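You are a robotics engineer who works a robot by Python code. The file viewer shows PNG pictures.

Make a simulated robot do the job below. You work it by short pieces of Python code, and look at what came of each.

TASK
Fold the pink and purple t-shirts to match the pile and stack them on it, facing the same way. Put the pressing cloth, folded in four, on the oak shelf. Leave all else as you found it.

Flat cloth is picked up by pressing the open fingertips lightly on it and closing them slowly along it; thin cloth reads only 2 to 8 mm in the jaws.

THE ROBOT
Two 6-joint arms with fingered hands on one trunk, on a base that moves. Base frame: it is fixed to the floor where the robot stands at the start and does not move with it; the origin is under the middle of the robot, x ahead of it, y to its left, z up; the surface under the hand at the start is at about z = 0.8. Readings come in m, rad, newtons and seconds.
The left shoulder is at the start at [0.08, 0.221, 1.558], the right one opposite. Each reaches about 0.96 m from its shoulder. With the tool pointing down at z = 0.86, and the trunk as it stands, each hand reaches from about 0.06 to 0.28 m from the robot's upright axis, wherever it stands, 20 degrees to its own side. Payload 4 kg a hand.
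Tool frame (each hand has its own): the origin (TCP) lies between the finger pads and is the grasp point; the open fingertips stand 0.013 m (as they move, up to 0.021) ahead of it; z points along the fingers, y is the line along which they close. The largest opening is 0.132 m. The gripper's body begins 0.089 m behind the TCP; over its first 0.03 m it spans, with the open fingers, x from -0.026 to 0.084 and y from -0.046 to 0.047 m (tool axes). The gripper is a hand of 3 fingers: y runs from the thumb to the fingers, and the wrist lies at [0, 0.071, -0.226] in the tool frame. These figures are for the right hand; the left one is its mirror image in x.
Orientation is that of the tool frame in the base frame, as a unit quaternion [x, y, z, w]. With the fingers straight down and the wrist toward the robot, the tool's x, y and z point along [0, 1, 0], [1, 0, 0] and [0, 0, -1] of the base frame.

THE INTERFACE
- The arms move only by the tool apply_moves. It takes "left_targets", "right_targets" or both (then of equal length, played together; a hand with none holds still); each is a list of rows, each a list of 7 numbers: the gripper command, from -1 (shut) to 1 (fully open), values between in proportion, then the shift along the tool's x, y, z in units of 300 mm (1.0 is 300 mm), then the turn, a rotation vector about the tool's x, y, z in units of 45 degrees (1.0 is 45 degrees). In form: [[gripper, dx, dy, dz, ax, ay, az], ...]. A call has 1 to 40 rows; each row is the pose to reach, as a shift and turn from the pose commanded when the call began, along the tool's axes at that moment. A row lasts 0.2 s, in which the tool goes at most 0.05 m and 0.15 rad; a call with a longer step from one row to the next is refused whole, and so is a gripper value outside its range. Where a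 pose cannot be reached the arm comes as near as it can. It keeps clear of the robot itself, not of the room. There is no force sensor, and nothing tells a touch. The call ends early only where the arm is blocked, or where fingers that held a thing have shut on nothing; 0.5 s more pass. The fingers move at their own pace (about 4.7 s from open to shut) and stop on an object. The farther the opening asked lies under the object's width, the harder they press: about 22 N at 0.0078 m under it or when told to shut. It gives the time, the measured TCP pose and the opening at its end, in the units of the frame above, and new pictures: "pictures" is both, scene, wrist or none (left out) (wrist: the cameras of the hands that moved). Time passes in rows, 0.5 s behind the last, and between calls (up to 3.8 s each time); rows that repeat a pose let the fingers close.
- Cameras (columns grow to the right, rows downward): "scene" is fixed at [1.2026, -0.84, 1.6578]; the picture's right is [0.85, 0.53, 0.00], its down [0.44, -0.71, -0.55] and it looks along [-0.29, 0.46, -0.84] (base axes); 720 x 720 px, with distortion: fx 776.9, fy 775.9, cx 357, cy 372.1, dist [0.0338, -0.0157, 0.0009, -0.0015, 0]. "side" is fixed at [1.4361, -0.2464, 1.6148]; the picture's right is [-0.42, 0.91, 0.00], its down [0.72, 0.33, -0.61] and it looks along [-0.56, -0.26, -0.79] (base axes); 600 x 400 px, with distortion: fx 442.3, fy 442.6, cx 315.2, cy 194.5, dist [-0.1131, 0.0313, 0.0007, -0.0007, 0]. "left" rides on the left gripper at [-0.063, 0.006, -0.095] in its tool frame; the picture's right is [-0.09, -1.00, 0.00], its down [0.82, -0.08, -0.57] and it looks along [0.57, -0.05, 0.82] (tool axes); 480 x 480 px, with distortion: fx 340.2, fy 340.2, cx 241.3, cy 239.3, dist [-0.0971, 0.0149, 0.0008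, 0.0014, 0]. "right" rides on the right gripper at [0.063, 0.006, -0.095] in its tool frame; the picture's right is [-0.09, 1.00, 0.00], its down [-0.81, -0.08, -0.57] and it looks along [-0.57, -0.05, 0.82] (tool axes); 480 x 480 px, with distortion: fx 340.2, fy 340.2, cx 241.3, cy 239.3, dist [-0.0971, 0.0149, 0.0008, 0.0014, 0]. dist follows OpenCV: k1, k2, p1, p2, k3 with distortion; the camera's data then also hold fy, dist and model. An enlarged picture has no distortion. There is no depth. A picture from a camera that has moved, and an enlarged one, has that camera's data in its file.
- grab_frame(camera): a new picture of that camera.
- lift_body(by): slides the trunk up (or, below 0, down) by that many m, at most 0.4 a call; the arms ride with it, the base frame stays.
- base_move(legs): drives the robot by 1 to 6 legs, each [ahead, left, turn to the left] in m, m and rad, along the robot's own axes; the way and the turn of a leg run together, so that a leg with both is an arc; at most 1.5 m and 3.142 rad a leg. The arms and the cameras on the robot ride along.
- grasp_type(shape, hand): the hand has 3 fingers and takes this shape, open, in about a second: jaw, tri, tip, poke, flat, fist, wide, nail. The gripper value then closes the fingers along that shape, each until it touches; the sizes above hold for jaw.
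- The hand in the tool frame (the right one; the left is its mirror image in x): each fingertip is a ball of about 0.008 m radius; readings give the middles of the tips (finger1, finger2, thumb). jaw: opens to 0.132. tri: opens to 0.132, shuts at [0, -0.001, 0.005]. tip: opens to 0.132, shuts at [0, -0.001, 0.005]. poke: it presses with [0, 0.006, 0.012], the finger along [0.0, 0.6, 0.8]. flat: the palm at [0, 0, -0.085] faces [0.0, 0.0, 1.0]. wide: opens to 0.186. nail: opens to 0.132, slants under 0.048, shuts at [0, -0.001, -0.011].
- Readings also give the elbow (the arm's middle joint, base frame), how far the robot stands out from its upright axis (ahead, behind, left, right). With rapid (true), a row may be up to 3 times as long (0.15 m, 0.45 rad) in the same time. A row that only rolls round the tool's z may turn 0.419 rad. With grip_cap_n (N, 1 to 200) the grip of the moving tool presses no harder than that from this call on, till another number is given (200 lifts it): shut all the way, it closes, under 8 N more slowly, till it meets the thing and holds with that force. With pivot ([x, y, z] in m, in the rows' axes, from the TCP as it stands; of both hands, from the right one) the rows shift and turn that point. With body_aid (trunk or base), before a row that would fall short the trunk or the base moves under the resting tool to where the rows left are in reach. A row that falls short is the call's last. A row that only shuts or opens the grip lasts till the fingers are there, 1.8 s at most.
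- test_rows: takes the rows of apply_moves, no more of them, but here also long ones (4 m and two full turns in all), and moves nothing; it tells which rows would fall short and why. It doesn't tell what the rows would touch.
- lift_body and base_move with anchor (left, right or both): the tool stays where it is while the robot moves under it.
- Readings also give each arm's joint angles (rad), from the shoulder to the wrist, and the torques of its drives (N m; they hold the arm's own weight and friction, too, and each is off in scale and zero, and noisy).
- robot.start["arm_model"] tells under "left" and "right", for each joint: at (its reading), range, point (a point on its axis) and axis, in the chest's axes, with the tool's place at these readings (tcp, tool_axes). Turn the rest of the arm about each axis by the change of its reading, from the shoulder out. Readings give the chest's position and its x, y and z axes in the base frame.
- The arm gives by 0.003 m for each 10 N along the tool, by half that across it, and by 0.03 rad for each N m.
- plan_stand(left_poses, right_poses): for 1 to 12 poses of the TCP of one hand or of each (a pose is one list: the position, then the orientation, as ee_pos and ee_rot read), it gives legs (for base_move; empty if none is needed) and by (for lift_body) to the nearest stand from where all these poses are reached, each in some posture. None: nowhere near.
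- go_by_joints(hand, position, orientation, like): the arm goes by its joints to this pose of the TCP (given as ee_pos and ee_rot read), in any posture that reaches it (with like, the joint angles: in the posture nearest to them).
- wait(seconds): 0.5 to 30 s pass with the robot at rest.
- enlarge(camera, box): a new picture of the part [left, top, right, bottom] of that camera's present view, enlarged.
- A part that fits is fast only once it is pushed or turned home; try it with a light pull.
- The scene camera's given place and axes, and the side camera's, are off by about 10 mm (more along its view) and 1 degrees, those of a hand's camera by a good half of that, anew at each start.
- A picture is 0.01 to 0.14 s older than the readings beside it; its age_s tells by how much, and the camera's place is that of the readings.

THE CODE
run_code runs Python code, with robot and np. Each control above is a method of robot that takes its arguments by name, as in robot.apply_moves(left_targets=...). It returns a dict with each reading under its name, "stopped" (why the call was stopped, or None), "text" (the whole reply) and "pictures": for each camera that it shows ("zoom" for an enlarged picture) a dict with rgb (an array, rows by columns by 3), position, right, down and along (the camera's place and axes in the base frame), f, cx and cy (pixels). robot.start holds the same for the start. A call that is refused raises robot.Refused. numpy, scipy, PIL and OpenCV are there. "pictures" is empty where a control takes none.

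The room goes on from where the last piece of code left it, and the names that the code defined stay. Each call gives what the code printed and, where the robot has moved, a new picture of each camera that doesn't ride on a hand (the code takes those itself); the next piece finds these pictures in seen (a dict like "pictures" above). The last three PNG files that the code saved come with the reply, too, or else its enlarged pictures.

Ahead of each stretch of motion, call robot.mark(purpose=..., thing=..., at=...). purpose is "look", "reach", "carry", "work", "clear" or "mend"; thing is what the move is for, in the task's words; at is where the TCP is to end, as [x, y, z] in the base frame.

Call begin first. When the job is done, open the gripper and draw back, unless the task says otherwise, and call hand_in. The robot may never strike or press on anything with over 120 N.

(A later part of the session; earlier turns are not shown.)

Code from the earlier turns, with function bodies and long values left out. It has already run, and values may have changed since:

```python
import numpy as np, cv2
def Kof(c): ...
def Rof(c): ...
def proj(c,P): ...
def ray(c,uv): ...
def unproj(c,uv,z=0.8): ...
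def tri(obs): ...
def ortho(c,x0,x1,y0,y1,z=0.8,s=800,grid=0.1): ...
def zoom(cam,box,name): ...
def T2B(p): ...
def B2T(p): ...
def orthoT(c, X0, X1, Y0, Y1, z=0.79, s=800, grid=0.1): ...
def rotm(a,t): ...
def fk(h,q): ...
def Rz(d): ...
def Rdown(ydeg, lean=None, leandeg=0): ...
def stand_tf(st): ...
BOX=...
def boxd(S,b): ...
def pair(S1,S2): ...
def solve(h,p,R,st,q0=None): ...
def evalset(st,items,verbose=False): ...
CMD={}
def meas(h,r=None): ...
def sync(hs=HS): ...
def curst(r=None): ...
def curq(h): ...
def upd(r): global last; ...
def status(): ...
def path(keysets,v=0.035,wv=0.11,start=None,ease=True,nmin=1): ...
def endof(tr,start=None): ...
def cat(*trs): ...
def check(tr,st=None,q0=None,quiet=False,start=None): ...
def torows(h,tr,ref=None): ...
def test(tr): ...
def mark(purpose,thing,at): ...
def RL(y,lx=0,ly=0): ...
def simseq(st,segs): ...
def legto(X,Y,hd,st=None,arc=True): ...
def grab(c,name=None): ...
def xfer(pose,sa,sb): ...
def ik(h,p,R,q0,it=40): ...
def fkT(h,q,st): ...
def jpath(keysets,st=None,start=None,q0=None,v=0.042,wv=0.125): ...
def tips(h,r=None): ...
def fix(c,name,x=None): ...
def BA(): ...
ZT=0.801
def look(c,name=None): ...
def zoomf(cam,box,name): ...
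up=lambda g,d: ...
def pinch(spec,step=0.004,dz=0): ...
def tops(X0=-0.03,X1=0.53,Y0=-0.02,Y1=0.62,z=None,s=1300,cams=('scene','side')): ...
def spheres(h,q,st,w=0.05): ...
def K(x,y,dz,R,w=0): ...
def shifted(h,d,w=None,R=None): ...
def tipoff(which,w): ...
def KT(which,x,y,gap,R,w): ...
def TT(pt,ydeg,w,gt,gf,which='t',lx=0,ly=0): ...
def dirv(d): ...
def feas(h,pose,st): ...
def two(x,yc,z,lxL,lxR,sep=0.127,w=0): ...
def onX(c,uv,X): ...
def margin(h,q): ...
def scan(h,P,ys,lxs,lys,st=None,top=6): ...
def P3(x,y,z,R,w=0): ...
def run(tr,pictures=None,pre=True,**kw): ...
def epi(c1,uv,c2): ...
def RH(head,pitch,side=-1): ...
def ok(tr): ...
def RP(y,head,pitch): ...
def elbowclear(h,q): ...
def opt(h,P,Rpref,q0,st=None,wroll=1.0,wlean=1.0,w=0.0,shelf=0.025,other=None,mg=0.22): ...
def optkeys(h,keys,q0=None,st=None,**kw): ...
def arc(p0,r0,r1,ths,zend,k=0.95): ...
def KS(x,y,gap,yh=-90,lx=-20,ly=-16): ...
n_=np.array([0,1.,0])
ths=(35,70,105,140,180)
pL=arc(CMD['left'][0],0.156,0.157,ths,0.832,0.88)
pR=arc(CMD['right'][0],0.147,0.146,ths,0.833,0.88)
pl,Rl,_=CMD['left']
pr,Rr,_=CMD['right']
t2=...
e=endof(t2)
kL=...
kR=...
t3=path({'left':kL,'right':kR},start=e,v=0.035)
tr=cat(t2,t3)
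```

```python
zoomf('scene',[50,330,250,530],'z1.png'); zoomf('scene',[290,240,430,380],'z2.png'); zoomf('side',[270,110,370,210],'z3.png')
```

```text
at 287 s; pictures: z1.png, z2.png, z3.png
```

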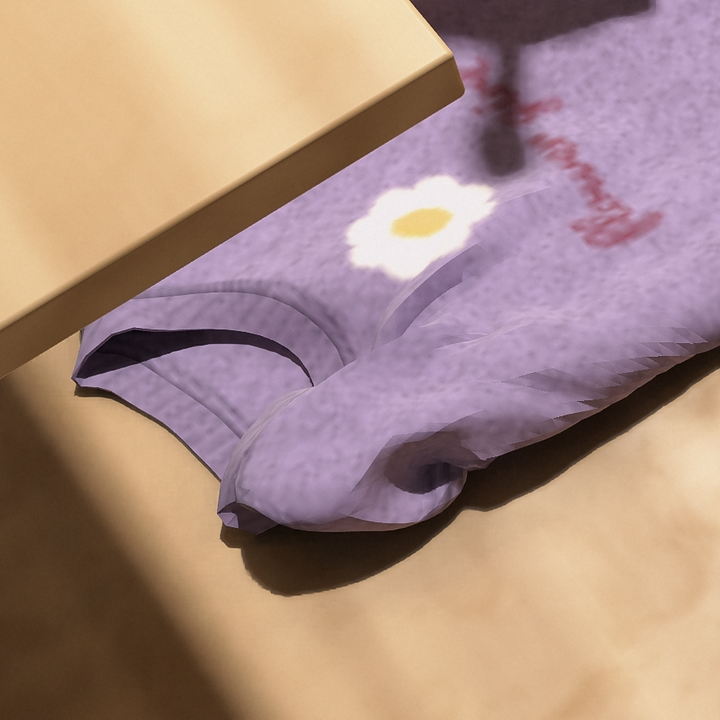

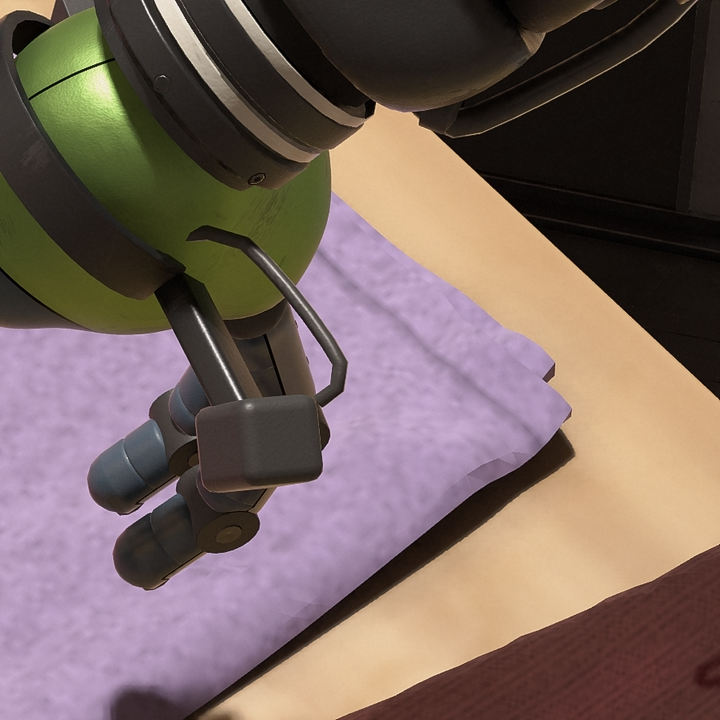

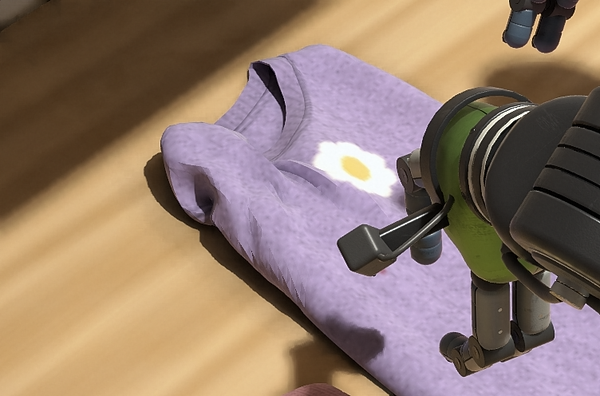

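```python
w=0.03
s0=TT((0.412,0.436),-88,w,0.034,0.018,'f',lx=-20)
s1=TT((0.412,0.475),-88,w,0.026,0.014,'f',lx=-20)
s2=TT((0.41,0.515),-88,w,0.020,0.012,'f',lx=-20)
kR=[P3(0.35,0.41,0.885,RL(-60,-24,-10),w),(s0[0]+np.array([-0.004,-0.004,0.014]),s0[1],w),s0]
kL=optkeys('left',[P3(0.15,0.52,0.895,RL(140,-14,4),0.036),P3(0.085,0.522,0.885,RL(112,-12,0),0.032),P3(0.065,0.524,0.865,RL(100,-10,-2),0.03)])
t1=path({'left':kL,'right':kR},v=0.035)
t2=path({'right':[s1,s2,(s2[0]+np.array([-0.012,0.004,0.035]),RL(-88,-27,-8),w)]},start=endof(t1),v=0.016); t2['left']=[kL[-1]]*len(t2['right'])
tr=cat(t1,t2)
if ok(tr):
    mark('mend','purple t-shirt, shoulder lump',tuple(s2[0])); run(tr); status()
    look('right','r.png'); tops(0.0,0.50,0.15,0.65,ZT+0.012,1400)
```

```text
left dev [0, 1, 8] q [-0.17 -0.01  1.97  0.74 -1.79  1.49]
n 24 err 0.000(14,left) shelf 0.001(8,right) pair 0.077(2,) wall 0.165(13,right) table 0.034(18,right) lim 0.212(11,l4) dq 0.097(11,left)
at 287 s; pictures: scene, side
```

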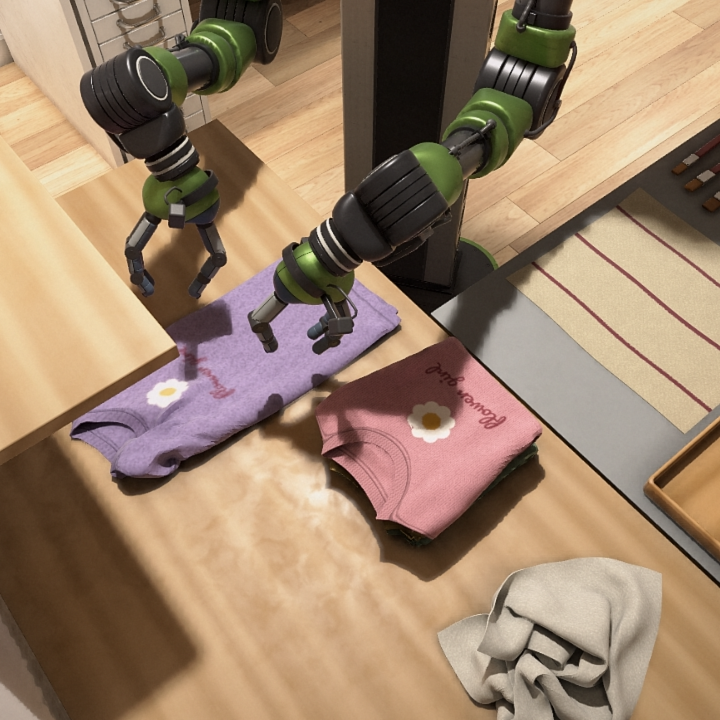

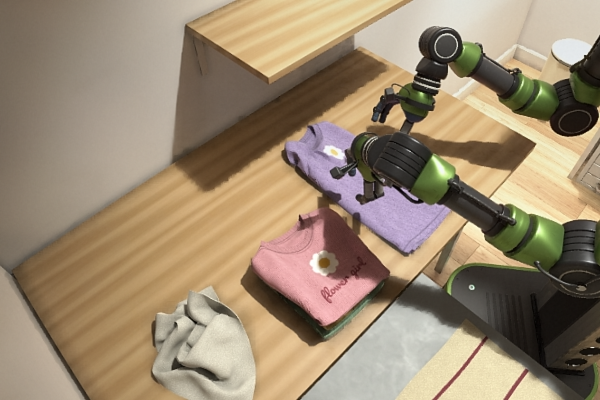

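```python
s0=TT((0.412,0.436),-88,w,0.034,0.017,'f',lx=-27)
s1=TT((0.412,0.475),-88,w,0.026,0.013,'f',lx=-26)
s2=TT((0.41,0.515),-88,w,0.020,0.011,'f',lx=-25)
kR=[P3(0.345,0.41,0.882,RL(-60,-27,-10),w),(s0[0]+np.array([-0.008,-0.004,0.013]),s0[1],w),s0]
t1=path({'left':kL,'right':kR},v=0.035)
t2=path({'right':[s1,s2,(s2[0]+np.array([-0.016,0.004,0.033]),RL(-88,-29,-8),w)]},start=endof(t1),v=0.016); t2['left']=[kL[-1]]*len(t2['right'])
tr=cat(t1,t2)
if ok(tr):
    mark('mend','purple t-shirt, shoulder lump',tuple(s2[0])); run(tr); status()
    look('right','r.png'); tops(0.0,0.50,0.15,0.65,ZT+0.012,1400)
```

```text
n 24 err 0.000(13,left) shelf 0.027(7,right) pair 0.077(3,) wall 0.178(18,right) table 0.032(18,right) lim 0.212(11,l4) dq 0.099(9,right)
left pos [0.0658 0.5237 0.8637] err [ 0.8 -0.3 -1.3] rot err 0.2 w 0.0296 q [-0.17 -0.01  1.98  0.74 -1.79  1.48]
right pos [0.3921 0.542  0.8636] err [ 1.   0.4 -0.5] rot err 0.3 w 0.0296 q [-0.19  0.42  1.31  0.35 -0.85  2.06]
stand [-0.267  0.18  36.661  1.362] t 292.0
at 292 s; pictures: scene, side, r.png, a.png, b.png
```

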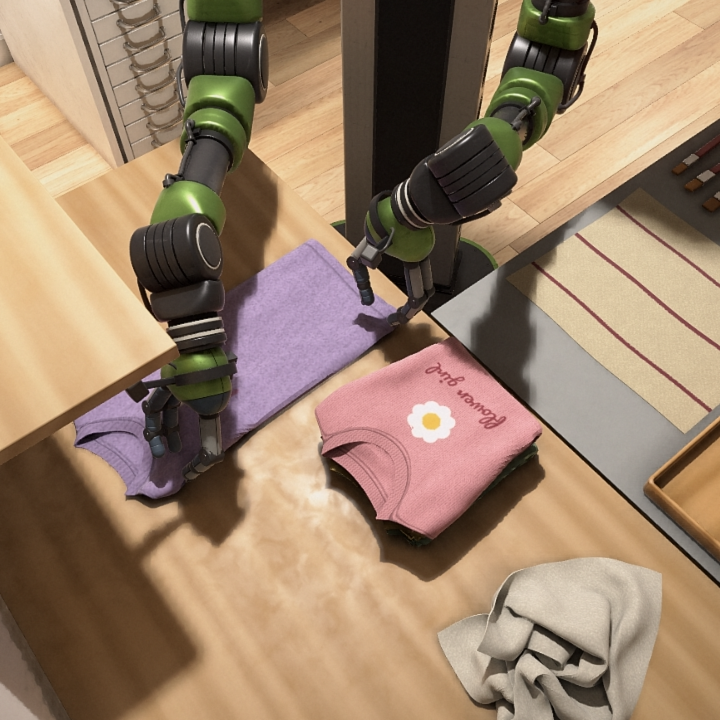

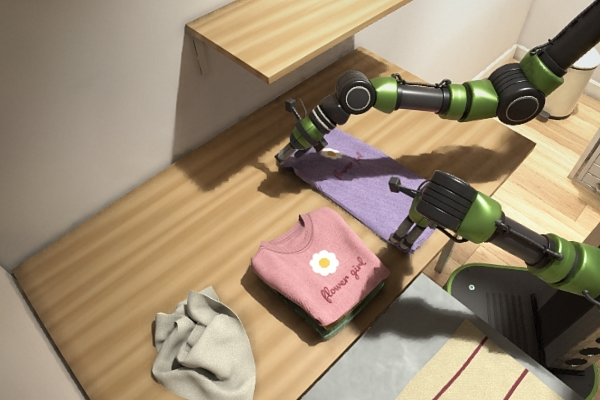

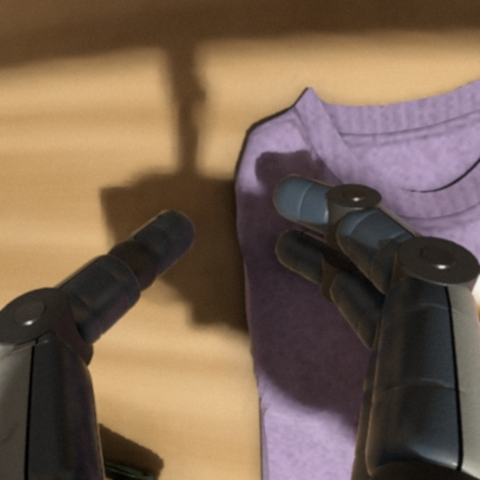

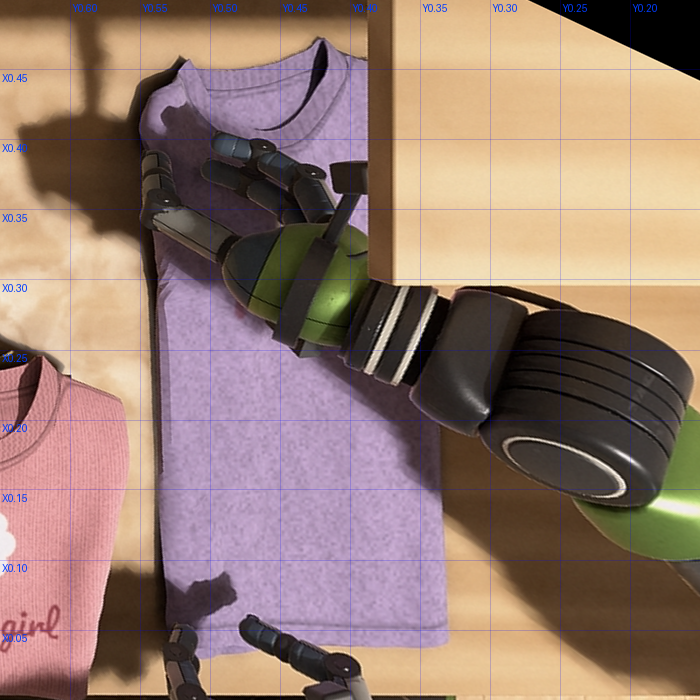

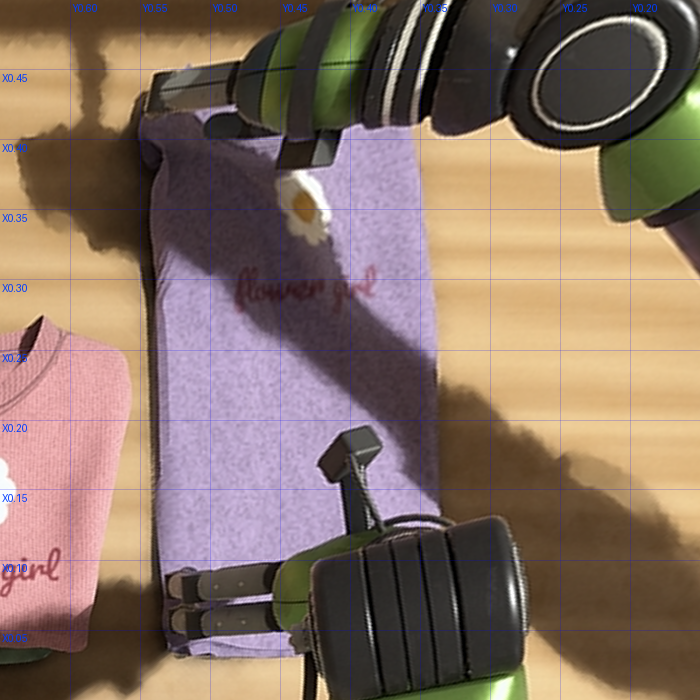

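```python
gR=TT((0.398,0.516),-88,0.03,0.002,0.0035,'f',lx=-18)
gL=TT((0.066,0.497),100,0.03,0.004,0.001,'t',lx=-10)
print(gR[0],gL[0])
tr=path({'left':[up(gL,0.018),gL],'right':[(gR[0]+np.array([-0.003,0,0.018]),RL(-88,-22,-5),0.03),gR]},v=0.018)
if ok(tr):
    q,_=check(tr,quiet=True); print('pile',boxd(spheres('left',q['left'],curst(),0.03),BOX['pile']))
    mark('mend','purple t-shirt, outer edge',tuple(gR[0])); run(tr)
    look('right','r0.png')
    run(pinch({'left':-0.7,'right':0.7}),grip_cap_n=14); status()
    look('left','l.png'); look('right','r.png')
```

```text
[0.3956 0.5394 0.8178] [0.0613 0.5195 0.817 ]
n 6 err 0.000(0,left) shelf 0.021(5,right) pair 0.137(0,) wall 0.176(5,right) table 0.023(5,right) lim 0.147(2,l4) dq 0.115(3,right)
pile 0.017019088690546483
left pos [0.0629 0.5107 0.8165] err [ 0.   0.2 -0.5] rot err 0.4 w 0.0084 q [-0.19  0.02  1.81  0.74 -1.82  1.42]
right pos [0.3971 0.5309 0.8185] err [1.1 0.6 0.7] rot err 0.3 w 0.0088 q [-0.19  0.62  0.95  0.25 -0.98  2.16]
stand [-0.267  0.18  36.661  1.362] t 295.8
at 296 s; pictures: scene, side, r0.png, l.png, r.png
```

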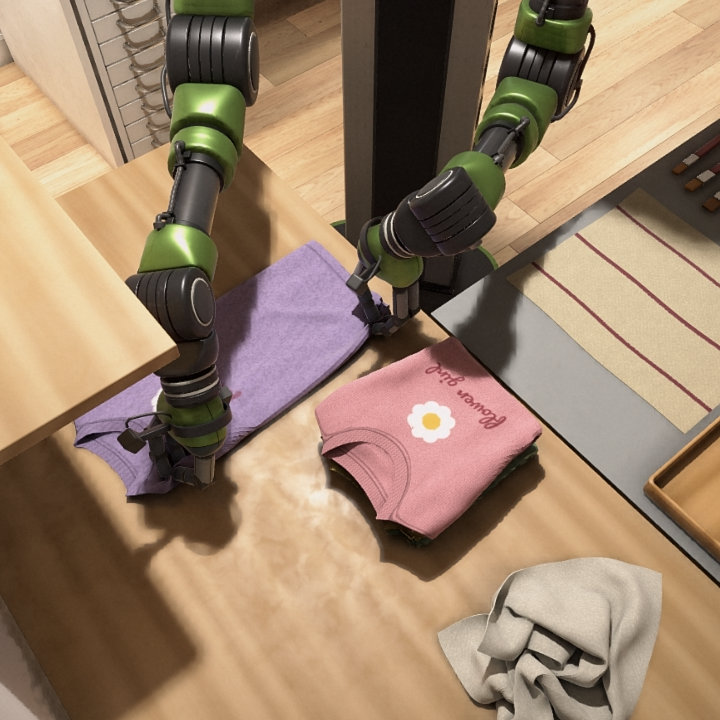

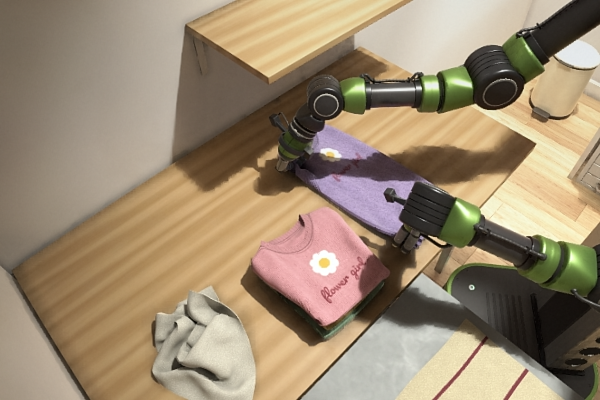

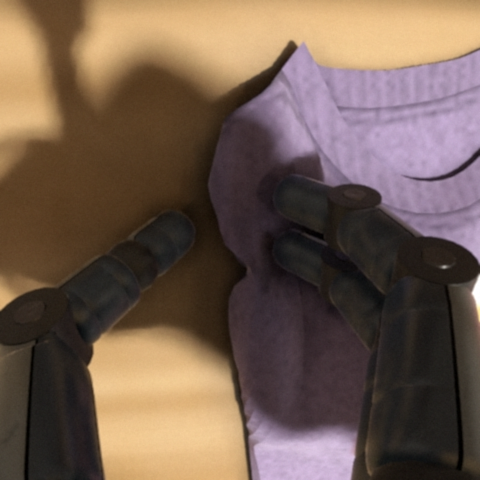

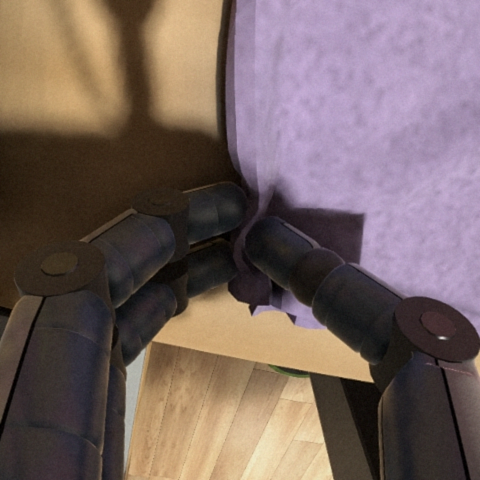

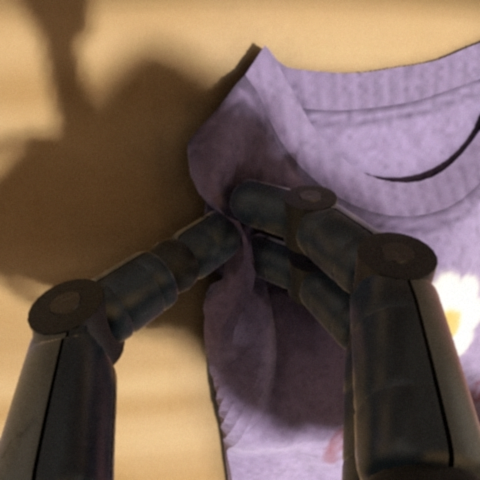

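```python
kL=optkeys('left',[K(0.063,0.485,0.075,RL(102,-18,0)),K(0.062,0.41,0.135,RL(100,-24,0)),K(0.061,0.32,0.168,RL(96,-24,-3))])
kR=optkeys('right',[K(0.397,0.505,0.072,RL(-88,-34,0)),K(0.396,0.435,0.128,RL(-88,-50,0)),K(0.395,0.35,0.16,RL(-88,-58,-3))],shelf=0.024)
tr=path({'left':kL,'right':kR},v=0.028)
if ok(tr):
    mark('mend','purple t-shirt, outer edge',tuple(kR[-1][0])); run(tr); status()
    zoomf('scene',[30,180,400,550],'z1.png'); zoomf('side',[260,60,480,260],'z2.png')
```

```text
left dev [0, 0, 0] q [-0.73 -0.07  2.33  0.61 -1.69  1.86]
right dev [0, 0, 5] q [-0.04 -0.07  1.97  0.18 -0.69  1.73]
n 12 err 0.000(11,left) shelf 0.021(0,right) pair 0.036(11,) wall 0.179(0,right) table 0.029(0,right) lim 0.193(1,l4) dq 0.158(2,right)
left pos [0.0613 0.3193 0.9682] err [ 0.3 -0.7 -0.8] rot err 0.3 w 0.0084 q [-0.73 -0.07  2.33  0.61 -1.69  1.86]
right pos [0.3959 0.3505 0.9605] err [ 0.9  0.5 -0.5] rot err 0.2 w 0.0067 q [-0.04 -0.07  1.98  0.17 -0.69  1.73]
stand [-0.267  0.18  36.661  1.362] t 299.0
at 299 s; pictures: scene, side, z1.png, z2.png
```

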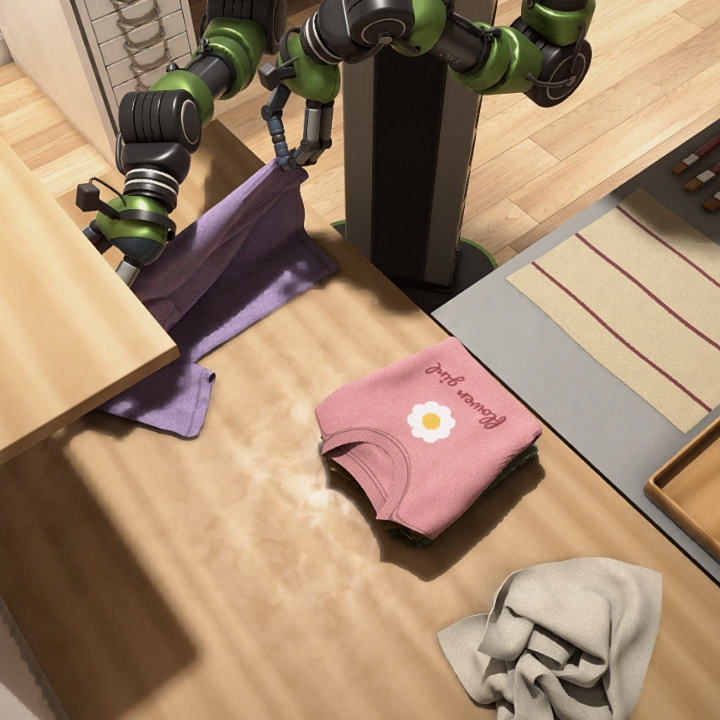

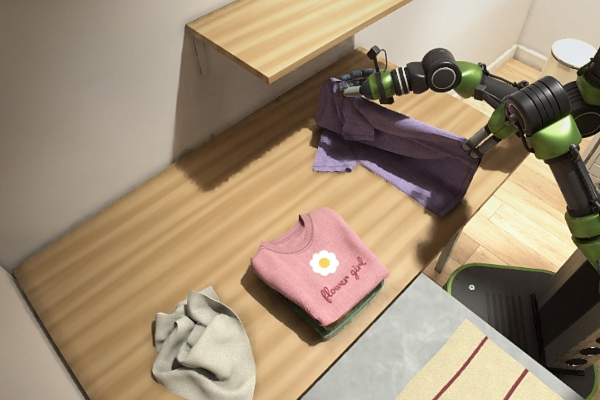

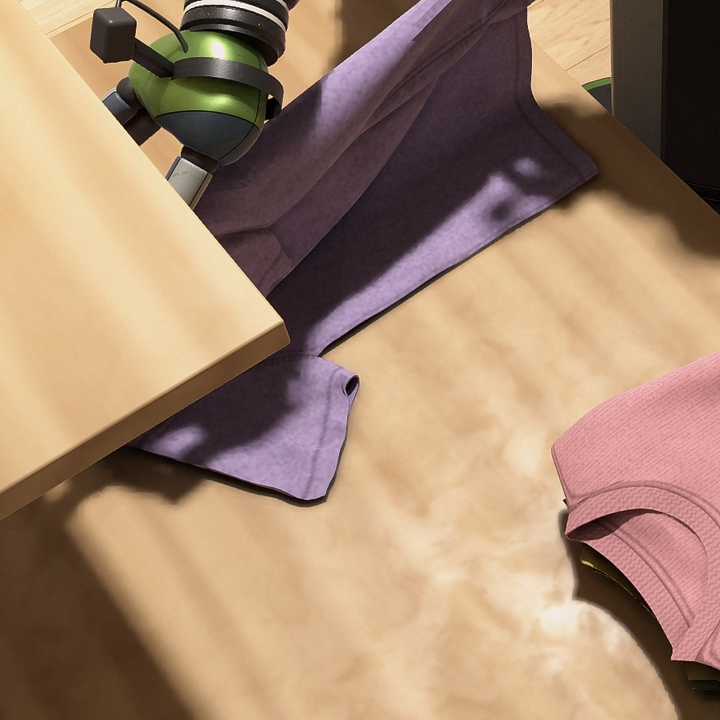

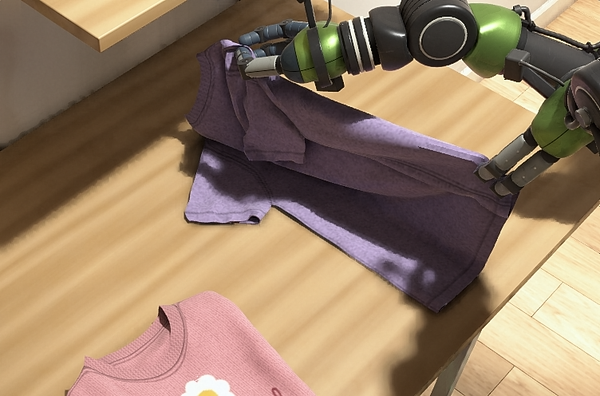

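```python
kL=optkeys('left',[K(0.059,0.365,0.115,RL(98,-22,0)),K(0.058,0.405,0.066,RL(100,-17,0)),K(0.058,0.44,0.038,RL(101,-13,2)),K(0.058,0.47,0.024,RL(101,-11,4))])
kR=optkeys('right',[K(0.397,0.395,0.115,RL(-88,-46,0)),K(0.398,0.437,0.07,RL(-88,-33,0)),K(0.398,0.472,0.042,RL(-88,-25,2)),K(0.398,0.502,0.027,RL(-88,-21,4))],shelf=0.022)
tr=path({'left':kL,'right':kR},v=0.024)
if ok(tr):
    mark('mend','purple t-shirt, outer edge',tuple(kR[-1][0])); run(tr); status()
    look('left','l.png'); tops(0.0,0.50,0.15,0.65,ZT+0.012,1400)
```

```text
left dev [0, 0, 0, 0] q [-0.22 -0.02  1.85  0.84 -1.78  1.49]
right dev [0, 0, 0, 0] q [-0.15  0.5   1.15  0.27 -1.01  2.13]
n 11 err 0.000(0,left) shelf 0.022(10,right) pair 0.038(0,) wall 0.180(10,right) table 0.031(10,left) lim 0.225(10,l4) dq 0.128(8,right)
left pos [0.0576 0.47   0.8243] err [-0.4 -0.  -0.7] rot err 0.3 w 0.0084 q [-0.22 -0.02  1.86  0.84 -1.79  1.49]
right pos [0.3987 0.5021 0.8273] err [ 0.7  0.1 -0.7] rot err 0.1 w 0.0067 q [-0.15  0.49  1.17  0.27 -1.01  2.13]
stand [-0.267  0.18  36.661  1.362] t 302.7
at 303 s; pictures: scene, side, l.png, a.png, b.png
```

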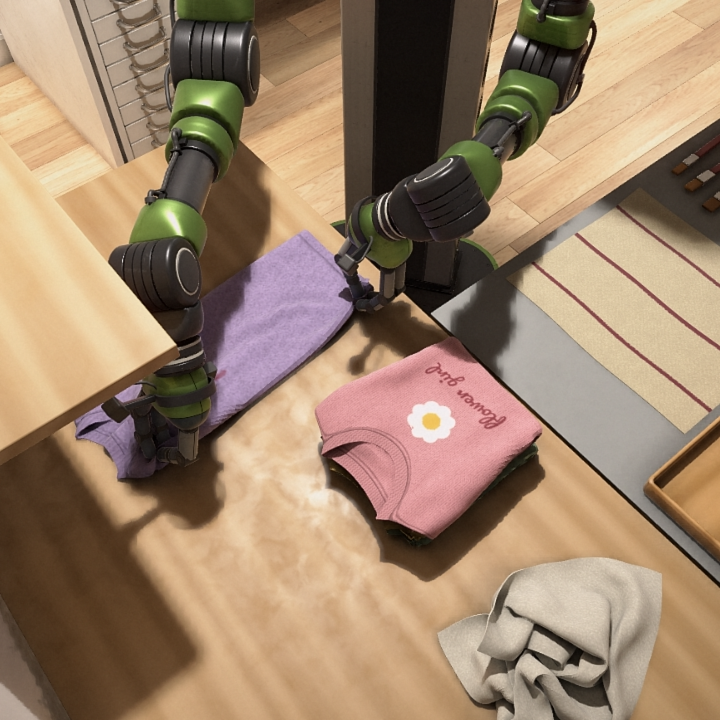

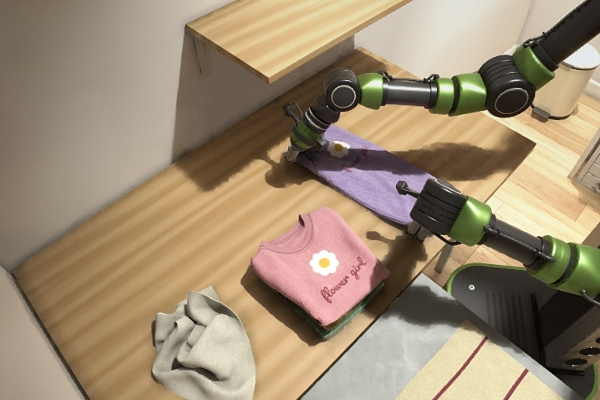

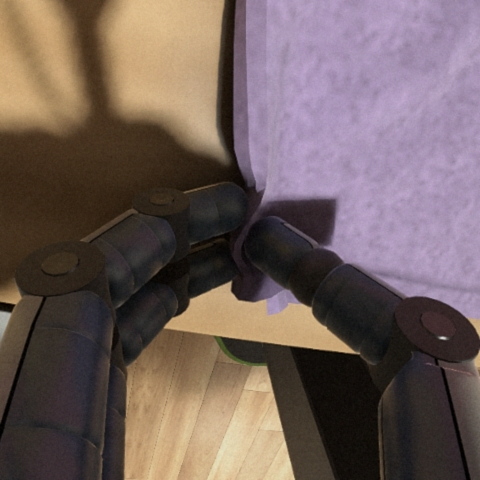

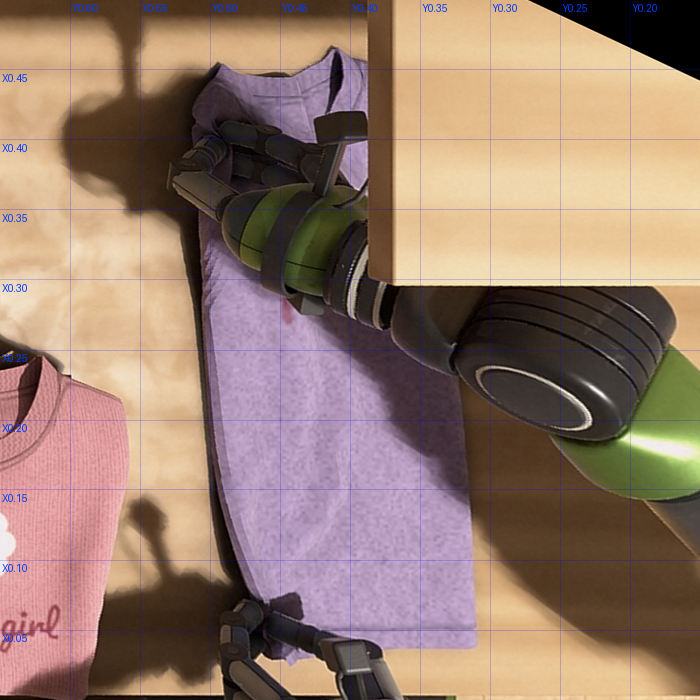

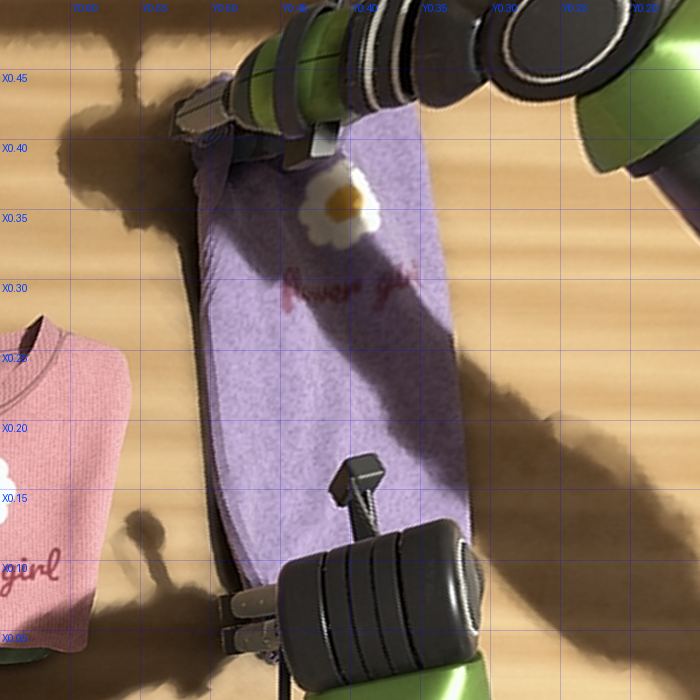

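```python
pl,Rl,_=CMD['left']; pr,Rr,_=CMD['right']
t1=path({'left':[(pl+np.array([0,0.001,-0.003]),Rl,0)],'right':[(pr+np.array([0,0.02,-0.003]),Rr,0)]},v=0.01,ease=False)
e=endof(t1)
t2=path({'left':[(e['left'][0]+n_*0.011+np.array([-0.002,0,0.001]),Rl,0.03)],'right':[(e['right'][0]+n_*0.011+np.array([0,0,0.001]),Rr,0.03)]},nmin=7,ease=False,start=e)
e=endof(t2)
kL=optkeys('left',[(e['left'][0]+np.array([0,0.004,0.03]),Rl,0.032),P3(0.11,0.50,0.895,RL(130,-18,6),0.036),P3(0.20,0.50,0.895,RL(160,-14,6),0.042)])
kR=optkeys('right',[(e['right'][0]+np.array([-0.012,0.004,0.03]),RL(-86,-26,2),0.032),P3(0.335,0.45,0.895,RL(-62,-26,0),0.036),P3(0.27,0.345,0.895,RL(-20,-14,-8),0.042)],shelf=0.022)
t3=path({'left':kL,'right':kR},start=e,v=0.035)
tr=cat(t1,t2,t3)
if ok(tr):
    run(t1)
    mark('clear','purple t-shirt',tuple(kR[0][0])); run(t2)
    mark('reach','purple t-shirt, midline',(0.248,0.36,0.818)); run(t3); status()
    look('left','l.png'); tops(0.0,0.50,0.15,0.65,ZT+0.014,1400)
```

```text
left dev [4, 0, 0] q [-0.31  0.19  1.75  0.6  -1.18  2.47]
right dev [0, 0, 18] q [ 0.04 -0.01  2.05  0.56 -1.79  1.15]
n 23 err 0.000(0,left) shelf 0.023(10,right) pair 0.056(19,) wall 0.180(1,right) table 0.028(2,left) lim 0.206(9,l4) dq 0.133(11,right)
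left pos [0.2013 0.4993 0.8943] err [ 1.3 -0.7 -0.7] rot err 0.1 w 0.0386 q [-0.31  0.19  1.76  0.6  -1.18  2.47]
right pos [0.2705 0.346  0.8944] err [ 0.5  1.  -0.6] rot err 0.2 w 0.0391 q [ 0.03 -0.01  2.05  0.56 -1.79  1.16]
stand [-0.267  0.18  36.661  1.362] t 309.9
at 310 s; pictures: scene, side, l.png, a.png, b.png
```

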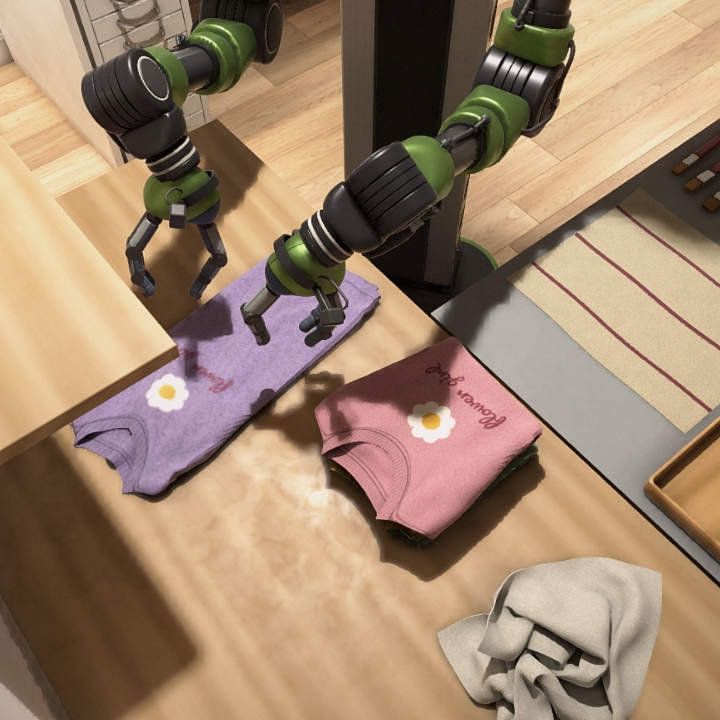

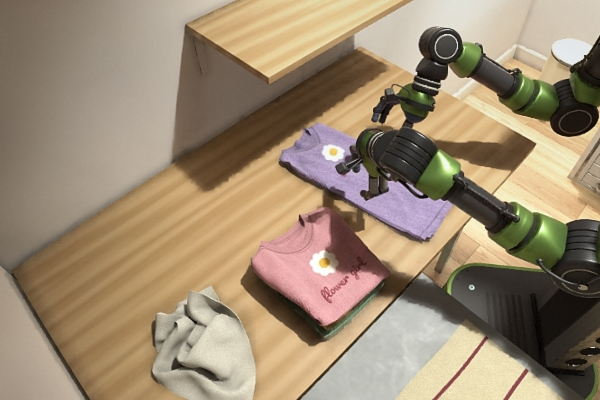

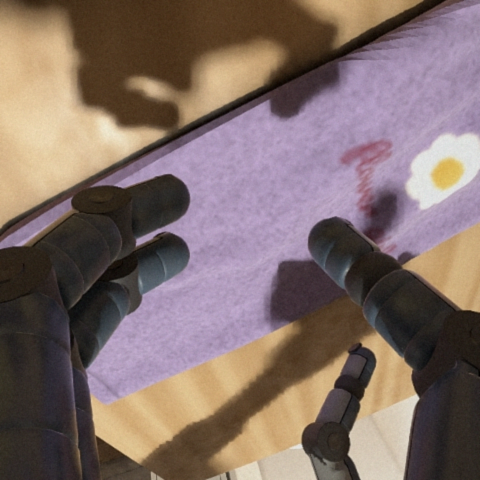

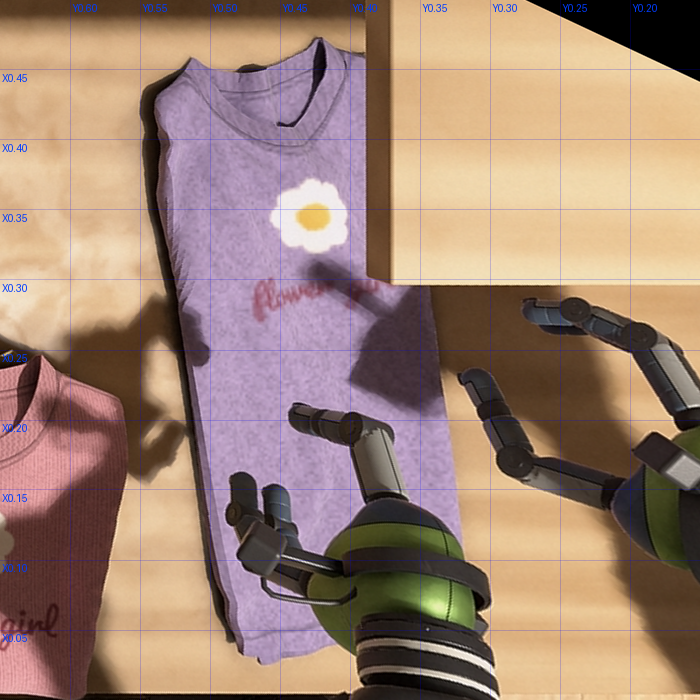

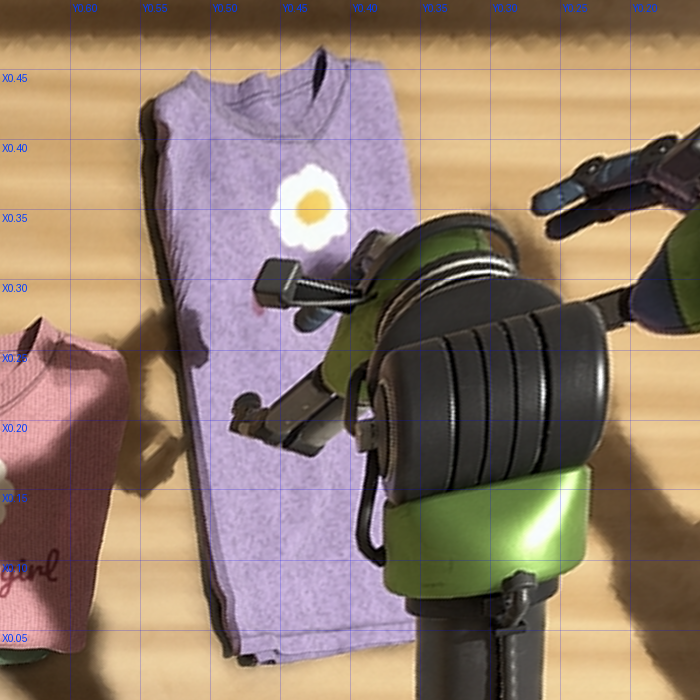

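```python
r=upd(robot.lift_body(by=0.158,anchor='both')); print(r['stopped']); wl,wr=CMD['left'][2],CMD['right'][2]; sync()
CMD['left']=(*CMD['left'][:2],0.042); CMD['right']=(*CMD['right'][:2],0.042)
gL=TT((0.2367,0.4875),174,0.042,0.004,0.004,'m'); gR=TT((0.2533,0.3615),-5,0.042,0.004,0.004,'m')
st=curst(); print(feas('left',gL,st),feas('right',gR,st))
tr=path({'left':[up(gL,0.035),gL],'right':[up(gR,0.035),gR]},v=0.025)
good=ok(tr)
```

```text
None
0.37/5 0.25/4
n 10 err 0.000(8,left) shelf 0.001(6,right) pair -0.000(9,) wall 0.253(9,right) table 0.030(9,right) lim 0.136(6,r4) dq 0.146(6,right)
at 313 s; pictures: scene, side
```

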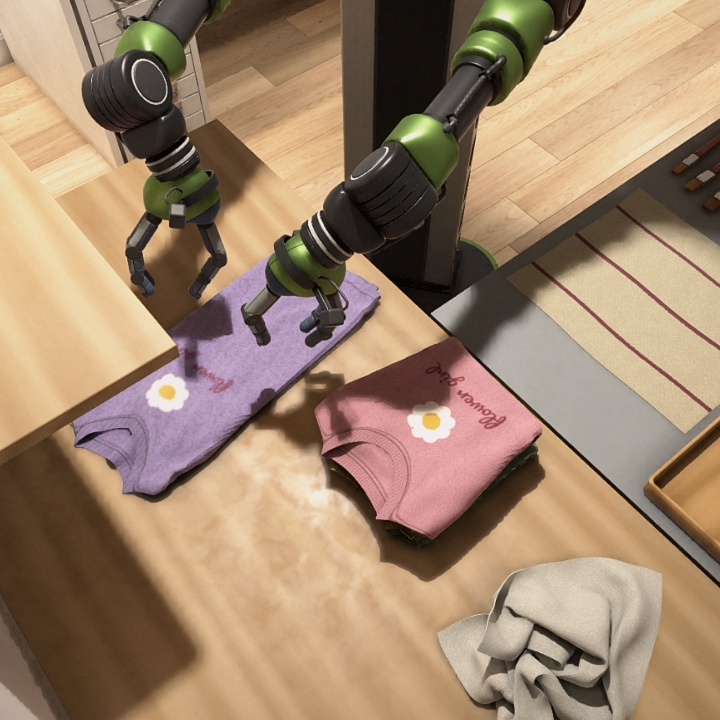

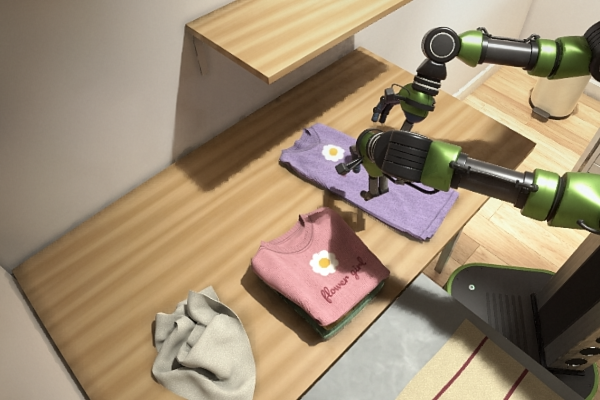

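```python
gL=TT((0.2367,0.4875),172,0.042,0.004,0.003,'m',ly=6); gR=TT((0.2533,0.3615),-12,0.042,0.003,0.0035,'m',ly=-8)
print(gL[0],gL[1][:,2],gR[0],gR[1][:,2])
tr=path({'left':[(gL[0]+np.array([-0.004,0.003,0.03]),RL(170,-5,6),0.042),gL],'right':[(gR[0]+np.array([-0.002,-0.004,0.03]),RL(-14,-8,-9),0.042),gR]},v=0.025)
if ok(tr):
    mark('reach','purple t-shirt, midline',tuple(gR[0])); run(tr); status()
    look('left','l0.png')
    run(pinch({'left':0,'right':0}),grip_cap_n=12); status()
    look('left','l.png'); look('right','r.png')
```

```text
[0.2369 0.4879 0.8176] [-0.0354 -0.0996 -0.9944] [0.2529 0.361  0.8175] [ 0.0804  0.1221 -0.9893]
n 8 err 0.000(5,left) shelf 0.027(5,right) pair 0.025(7,) wall 0.269(7,right) table 0.027(7,right) lim 0.286(5,r4) dq 0.193(6,left)
left pos [0.2374 0.487  0.8192] err [ 0.5 -1.   1.6] rot err 0.2 w 0.0403 q [-0.42  0.53  0.65  0.53 -0.62  2.47]
right pos [0.2527 0.361  0.8193] err [-0.3  0.   1.8] rot err 0.1 w 0.0393 q [ 0.02  0.27  1.05  0.55 -1.7   0.74]
stand [-0.267  0.18  36.661  1.517] t 314.9
left pos [0.2371 0.4875 0.8182] err [ 0.2 -0.5  0.6] rot err 0.3 w 0.0059 q [-0.42  0.52  0.65  0.53 -0.62  2.47]
right pos [0.2535 0.3612 0.8182] err [0.5 0.2 0.7] rot err 0.1 w 0.0063 q [ 0.02  0.27  1.05  0.55 -1.7   0.74]
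stand [-0.267  0.18  36.661  1.517] t 319.2
at 319 s; pictures: scene, side, l0.png, l.png, r.png
```

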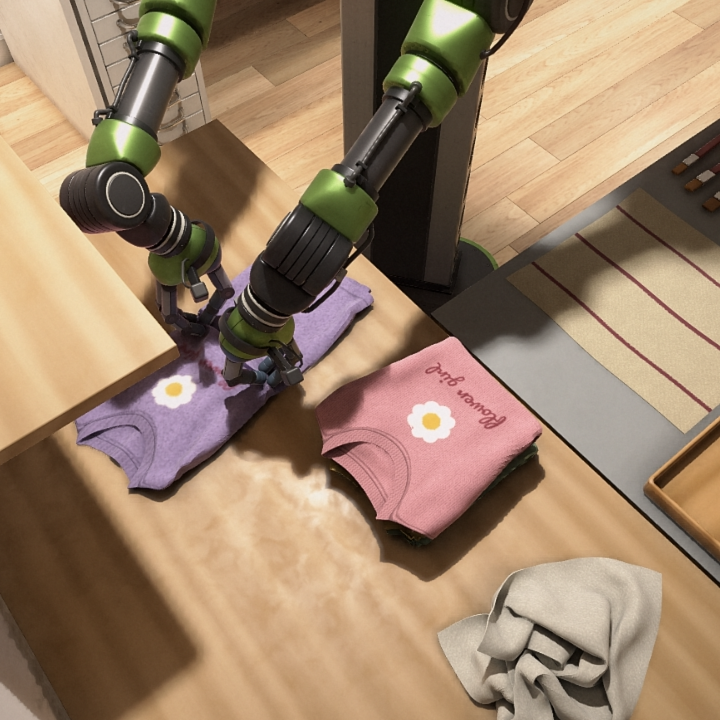

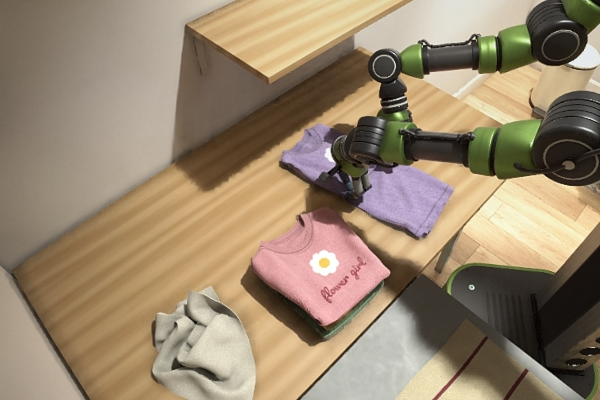

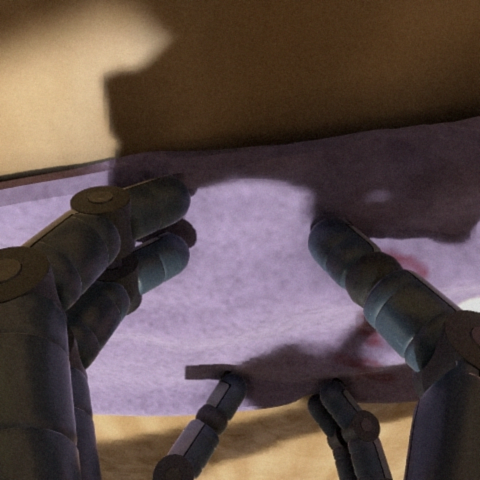

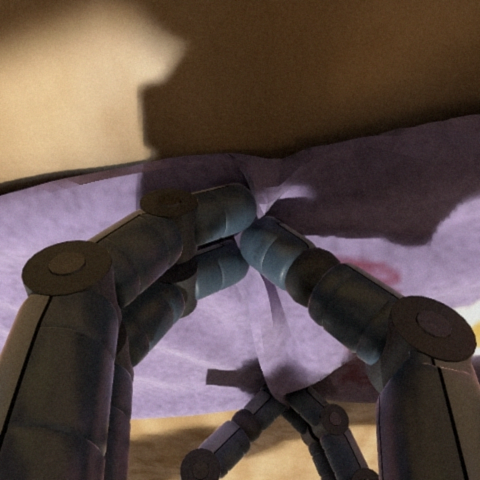

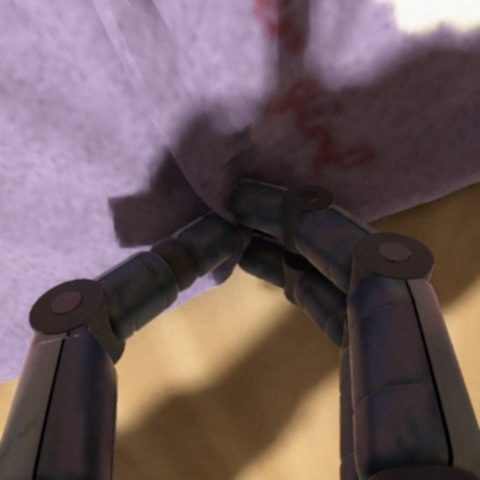

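```python
a=[K(0.234,0.488,0.09,RL(170,-8,6)),K(0.246,0.361,0.09,RL(-14,-14,-8))]
b=two(0.237,0.428,1.01,-20,-30); c=two(0.24,0.46,1.105,-28,-40)
tr=path({'left':[a[0],b[0],c[0]],'right':[a[1],b[1],c[1]]},v=0.03)
if ok(tr):
    mark('carry','purple t-shirt',(0.036,0.63,0.893)); run(tr); status()
    zoomf('scene',[150,100,500,450],'z1.png'); zoomf('side',[280,60,500,280],'z2.png')
```

```text
n 12 err 0.000(0,left) shelf 0.029(0,right) pair 0.022(11,) wall 0.274(0,right) table 0.035(0,right) lim 0.080(11,r4) dq 0.205(1,left)
left pos [0.2386 0.5242 1.1059] err [-1.4  0.7  0.9] rot err 0.1 w 0.0059 q [-0.28  0.2   1.82  0.67 -1.01  2.46]
right pos [0.2394 0.396  1.105 ] err [-0.6 -0.5  0. ] rot err 0.1 w 0.0048 q [-0.29  0.08  2.12  0.18 -1.93  1.22]
stand [-0.267  0.18  36.661  1.517] t 322.3
at 323 s; pictures: scene, side, z1.png, z2.png
```

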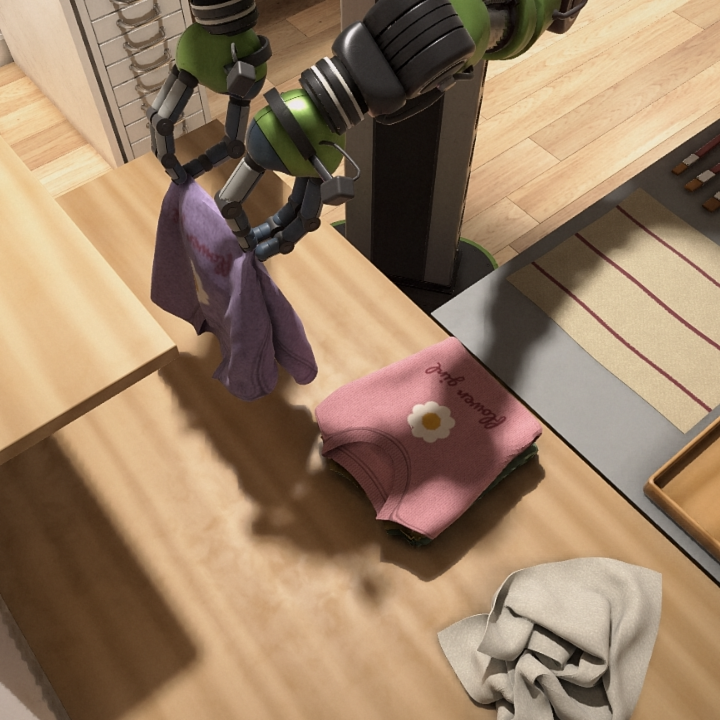

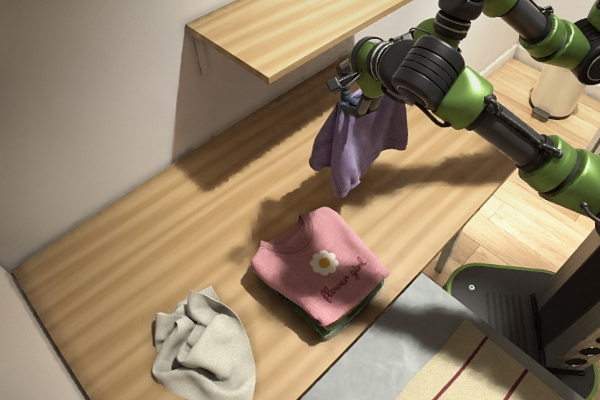

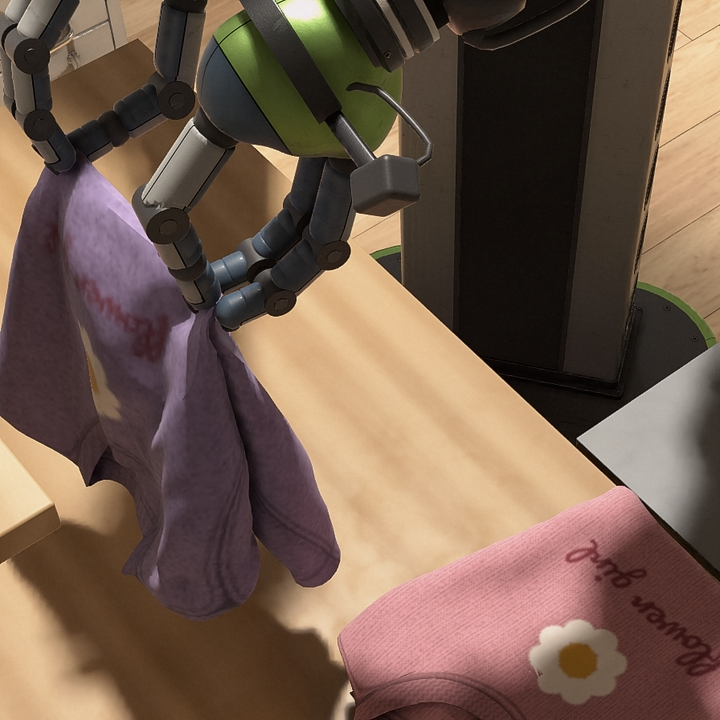

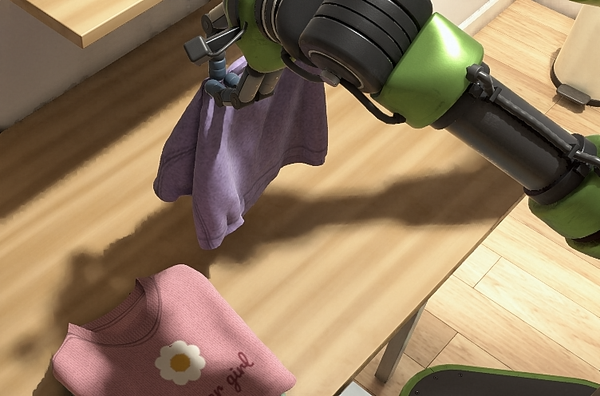

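```python
za=zoomf('scene',[150,100,500,450],'z1.png'); zb=zoomf('side',[280,60,500,280],'z2.png')
for nm,u1,u2 in (('hem L',(322,584),(208,246)),('collarhalf L',(205,616),(168,201))):
    p=tri([(za,u1),(zb,u2)]); print(nm,B2T(p[0] if isinstance(p,tuple) else p).round(3), p[1] if isinstance(p,tuple) else '')
print([B2T(unproj(zb,(323,163),z)).round(3) for z in (0.88,0.9,0.92)])
print([B2T(unproj(za,(88,485),z)).round(3) for z in (0.88,0.9)],[B2T(unproj(za,(122,573),z)).round(3) for z in (0.88,0.9)])
tops(-0.02,0.32,0.52,0.86,0.86,2000)
```

```text
hem L [0.216 0.553 0.867] [np.float64(0.0029925895590932855), np.float64(0.00299258955909343)]
collarhalf L [0.289 0.546 0.891] [np.float64(0.0007702842903492331), np.float64(0.0007702842903493098)]
[array([[0.196, 0.349, 0.88 ]]), array([[0.187, 0.367, 0.9  ]]), array([[0.177, 0.384, 0.92 ]])]
[array([[0.288, 0.419, 0.88 ]]), array([[0.293, 0.434, 0.9  ]])] [array([[0.307, 0.485, 0.88 ]]), array([[0.311, 0.497, 0.9  ]])]
at 323 s; pictures: z2.png, a.png, b.png
```

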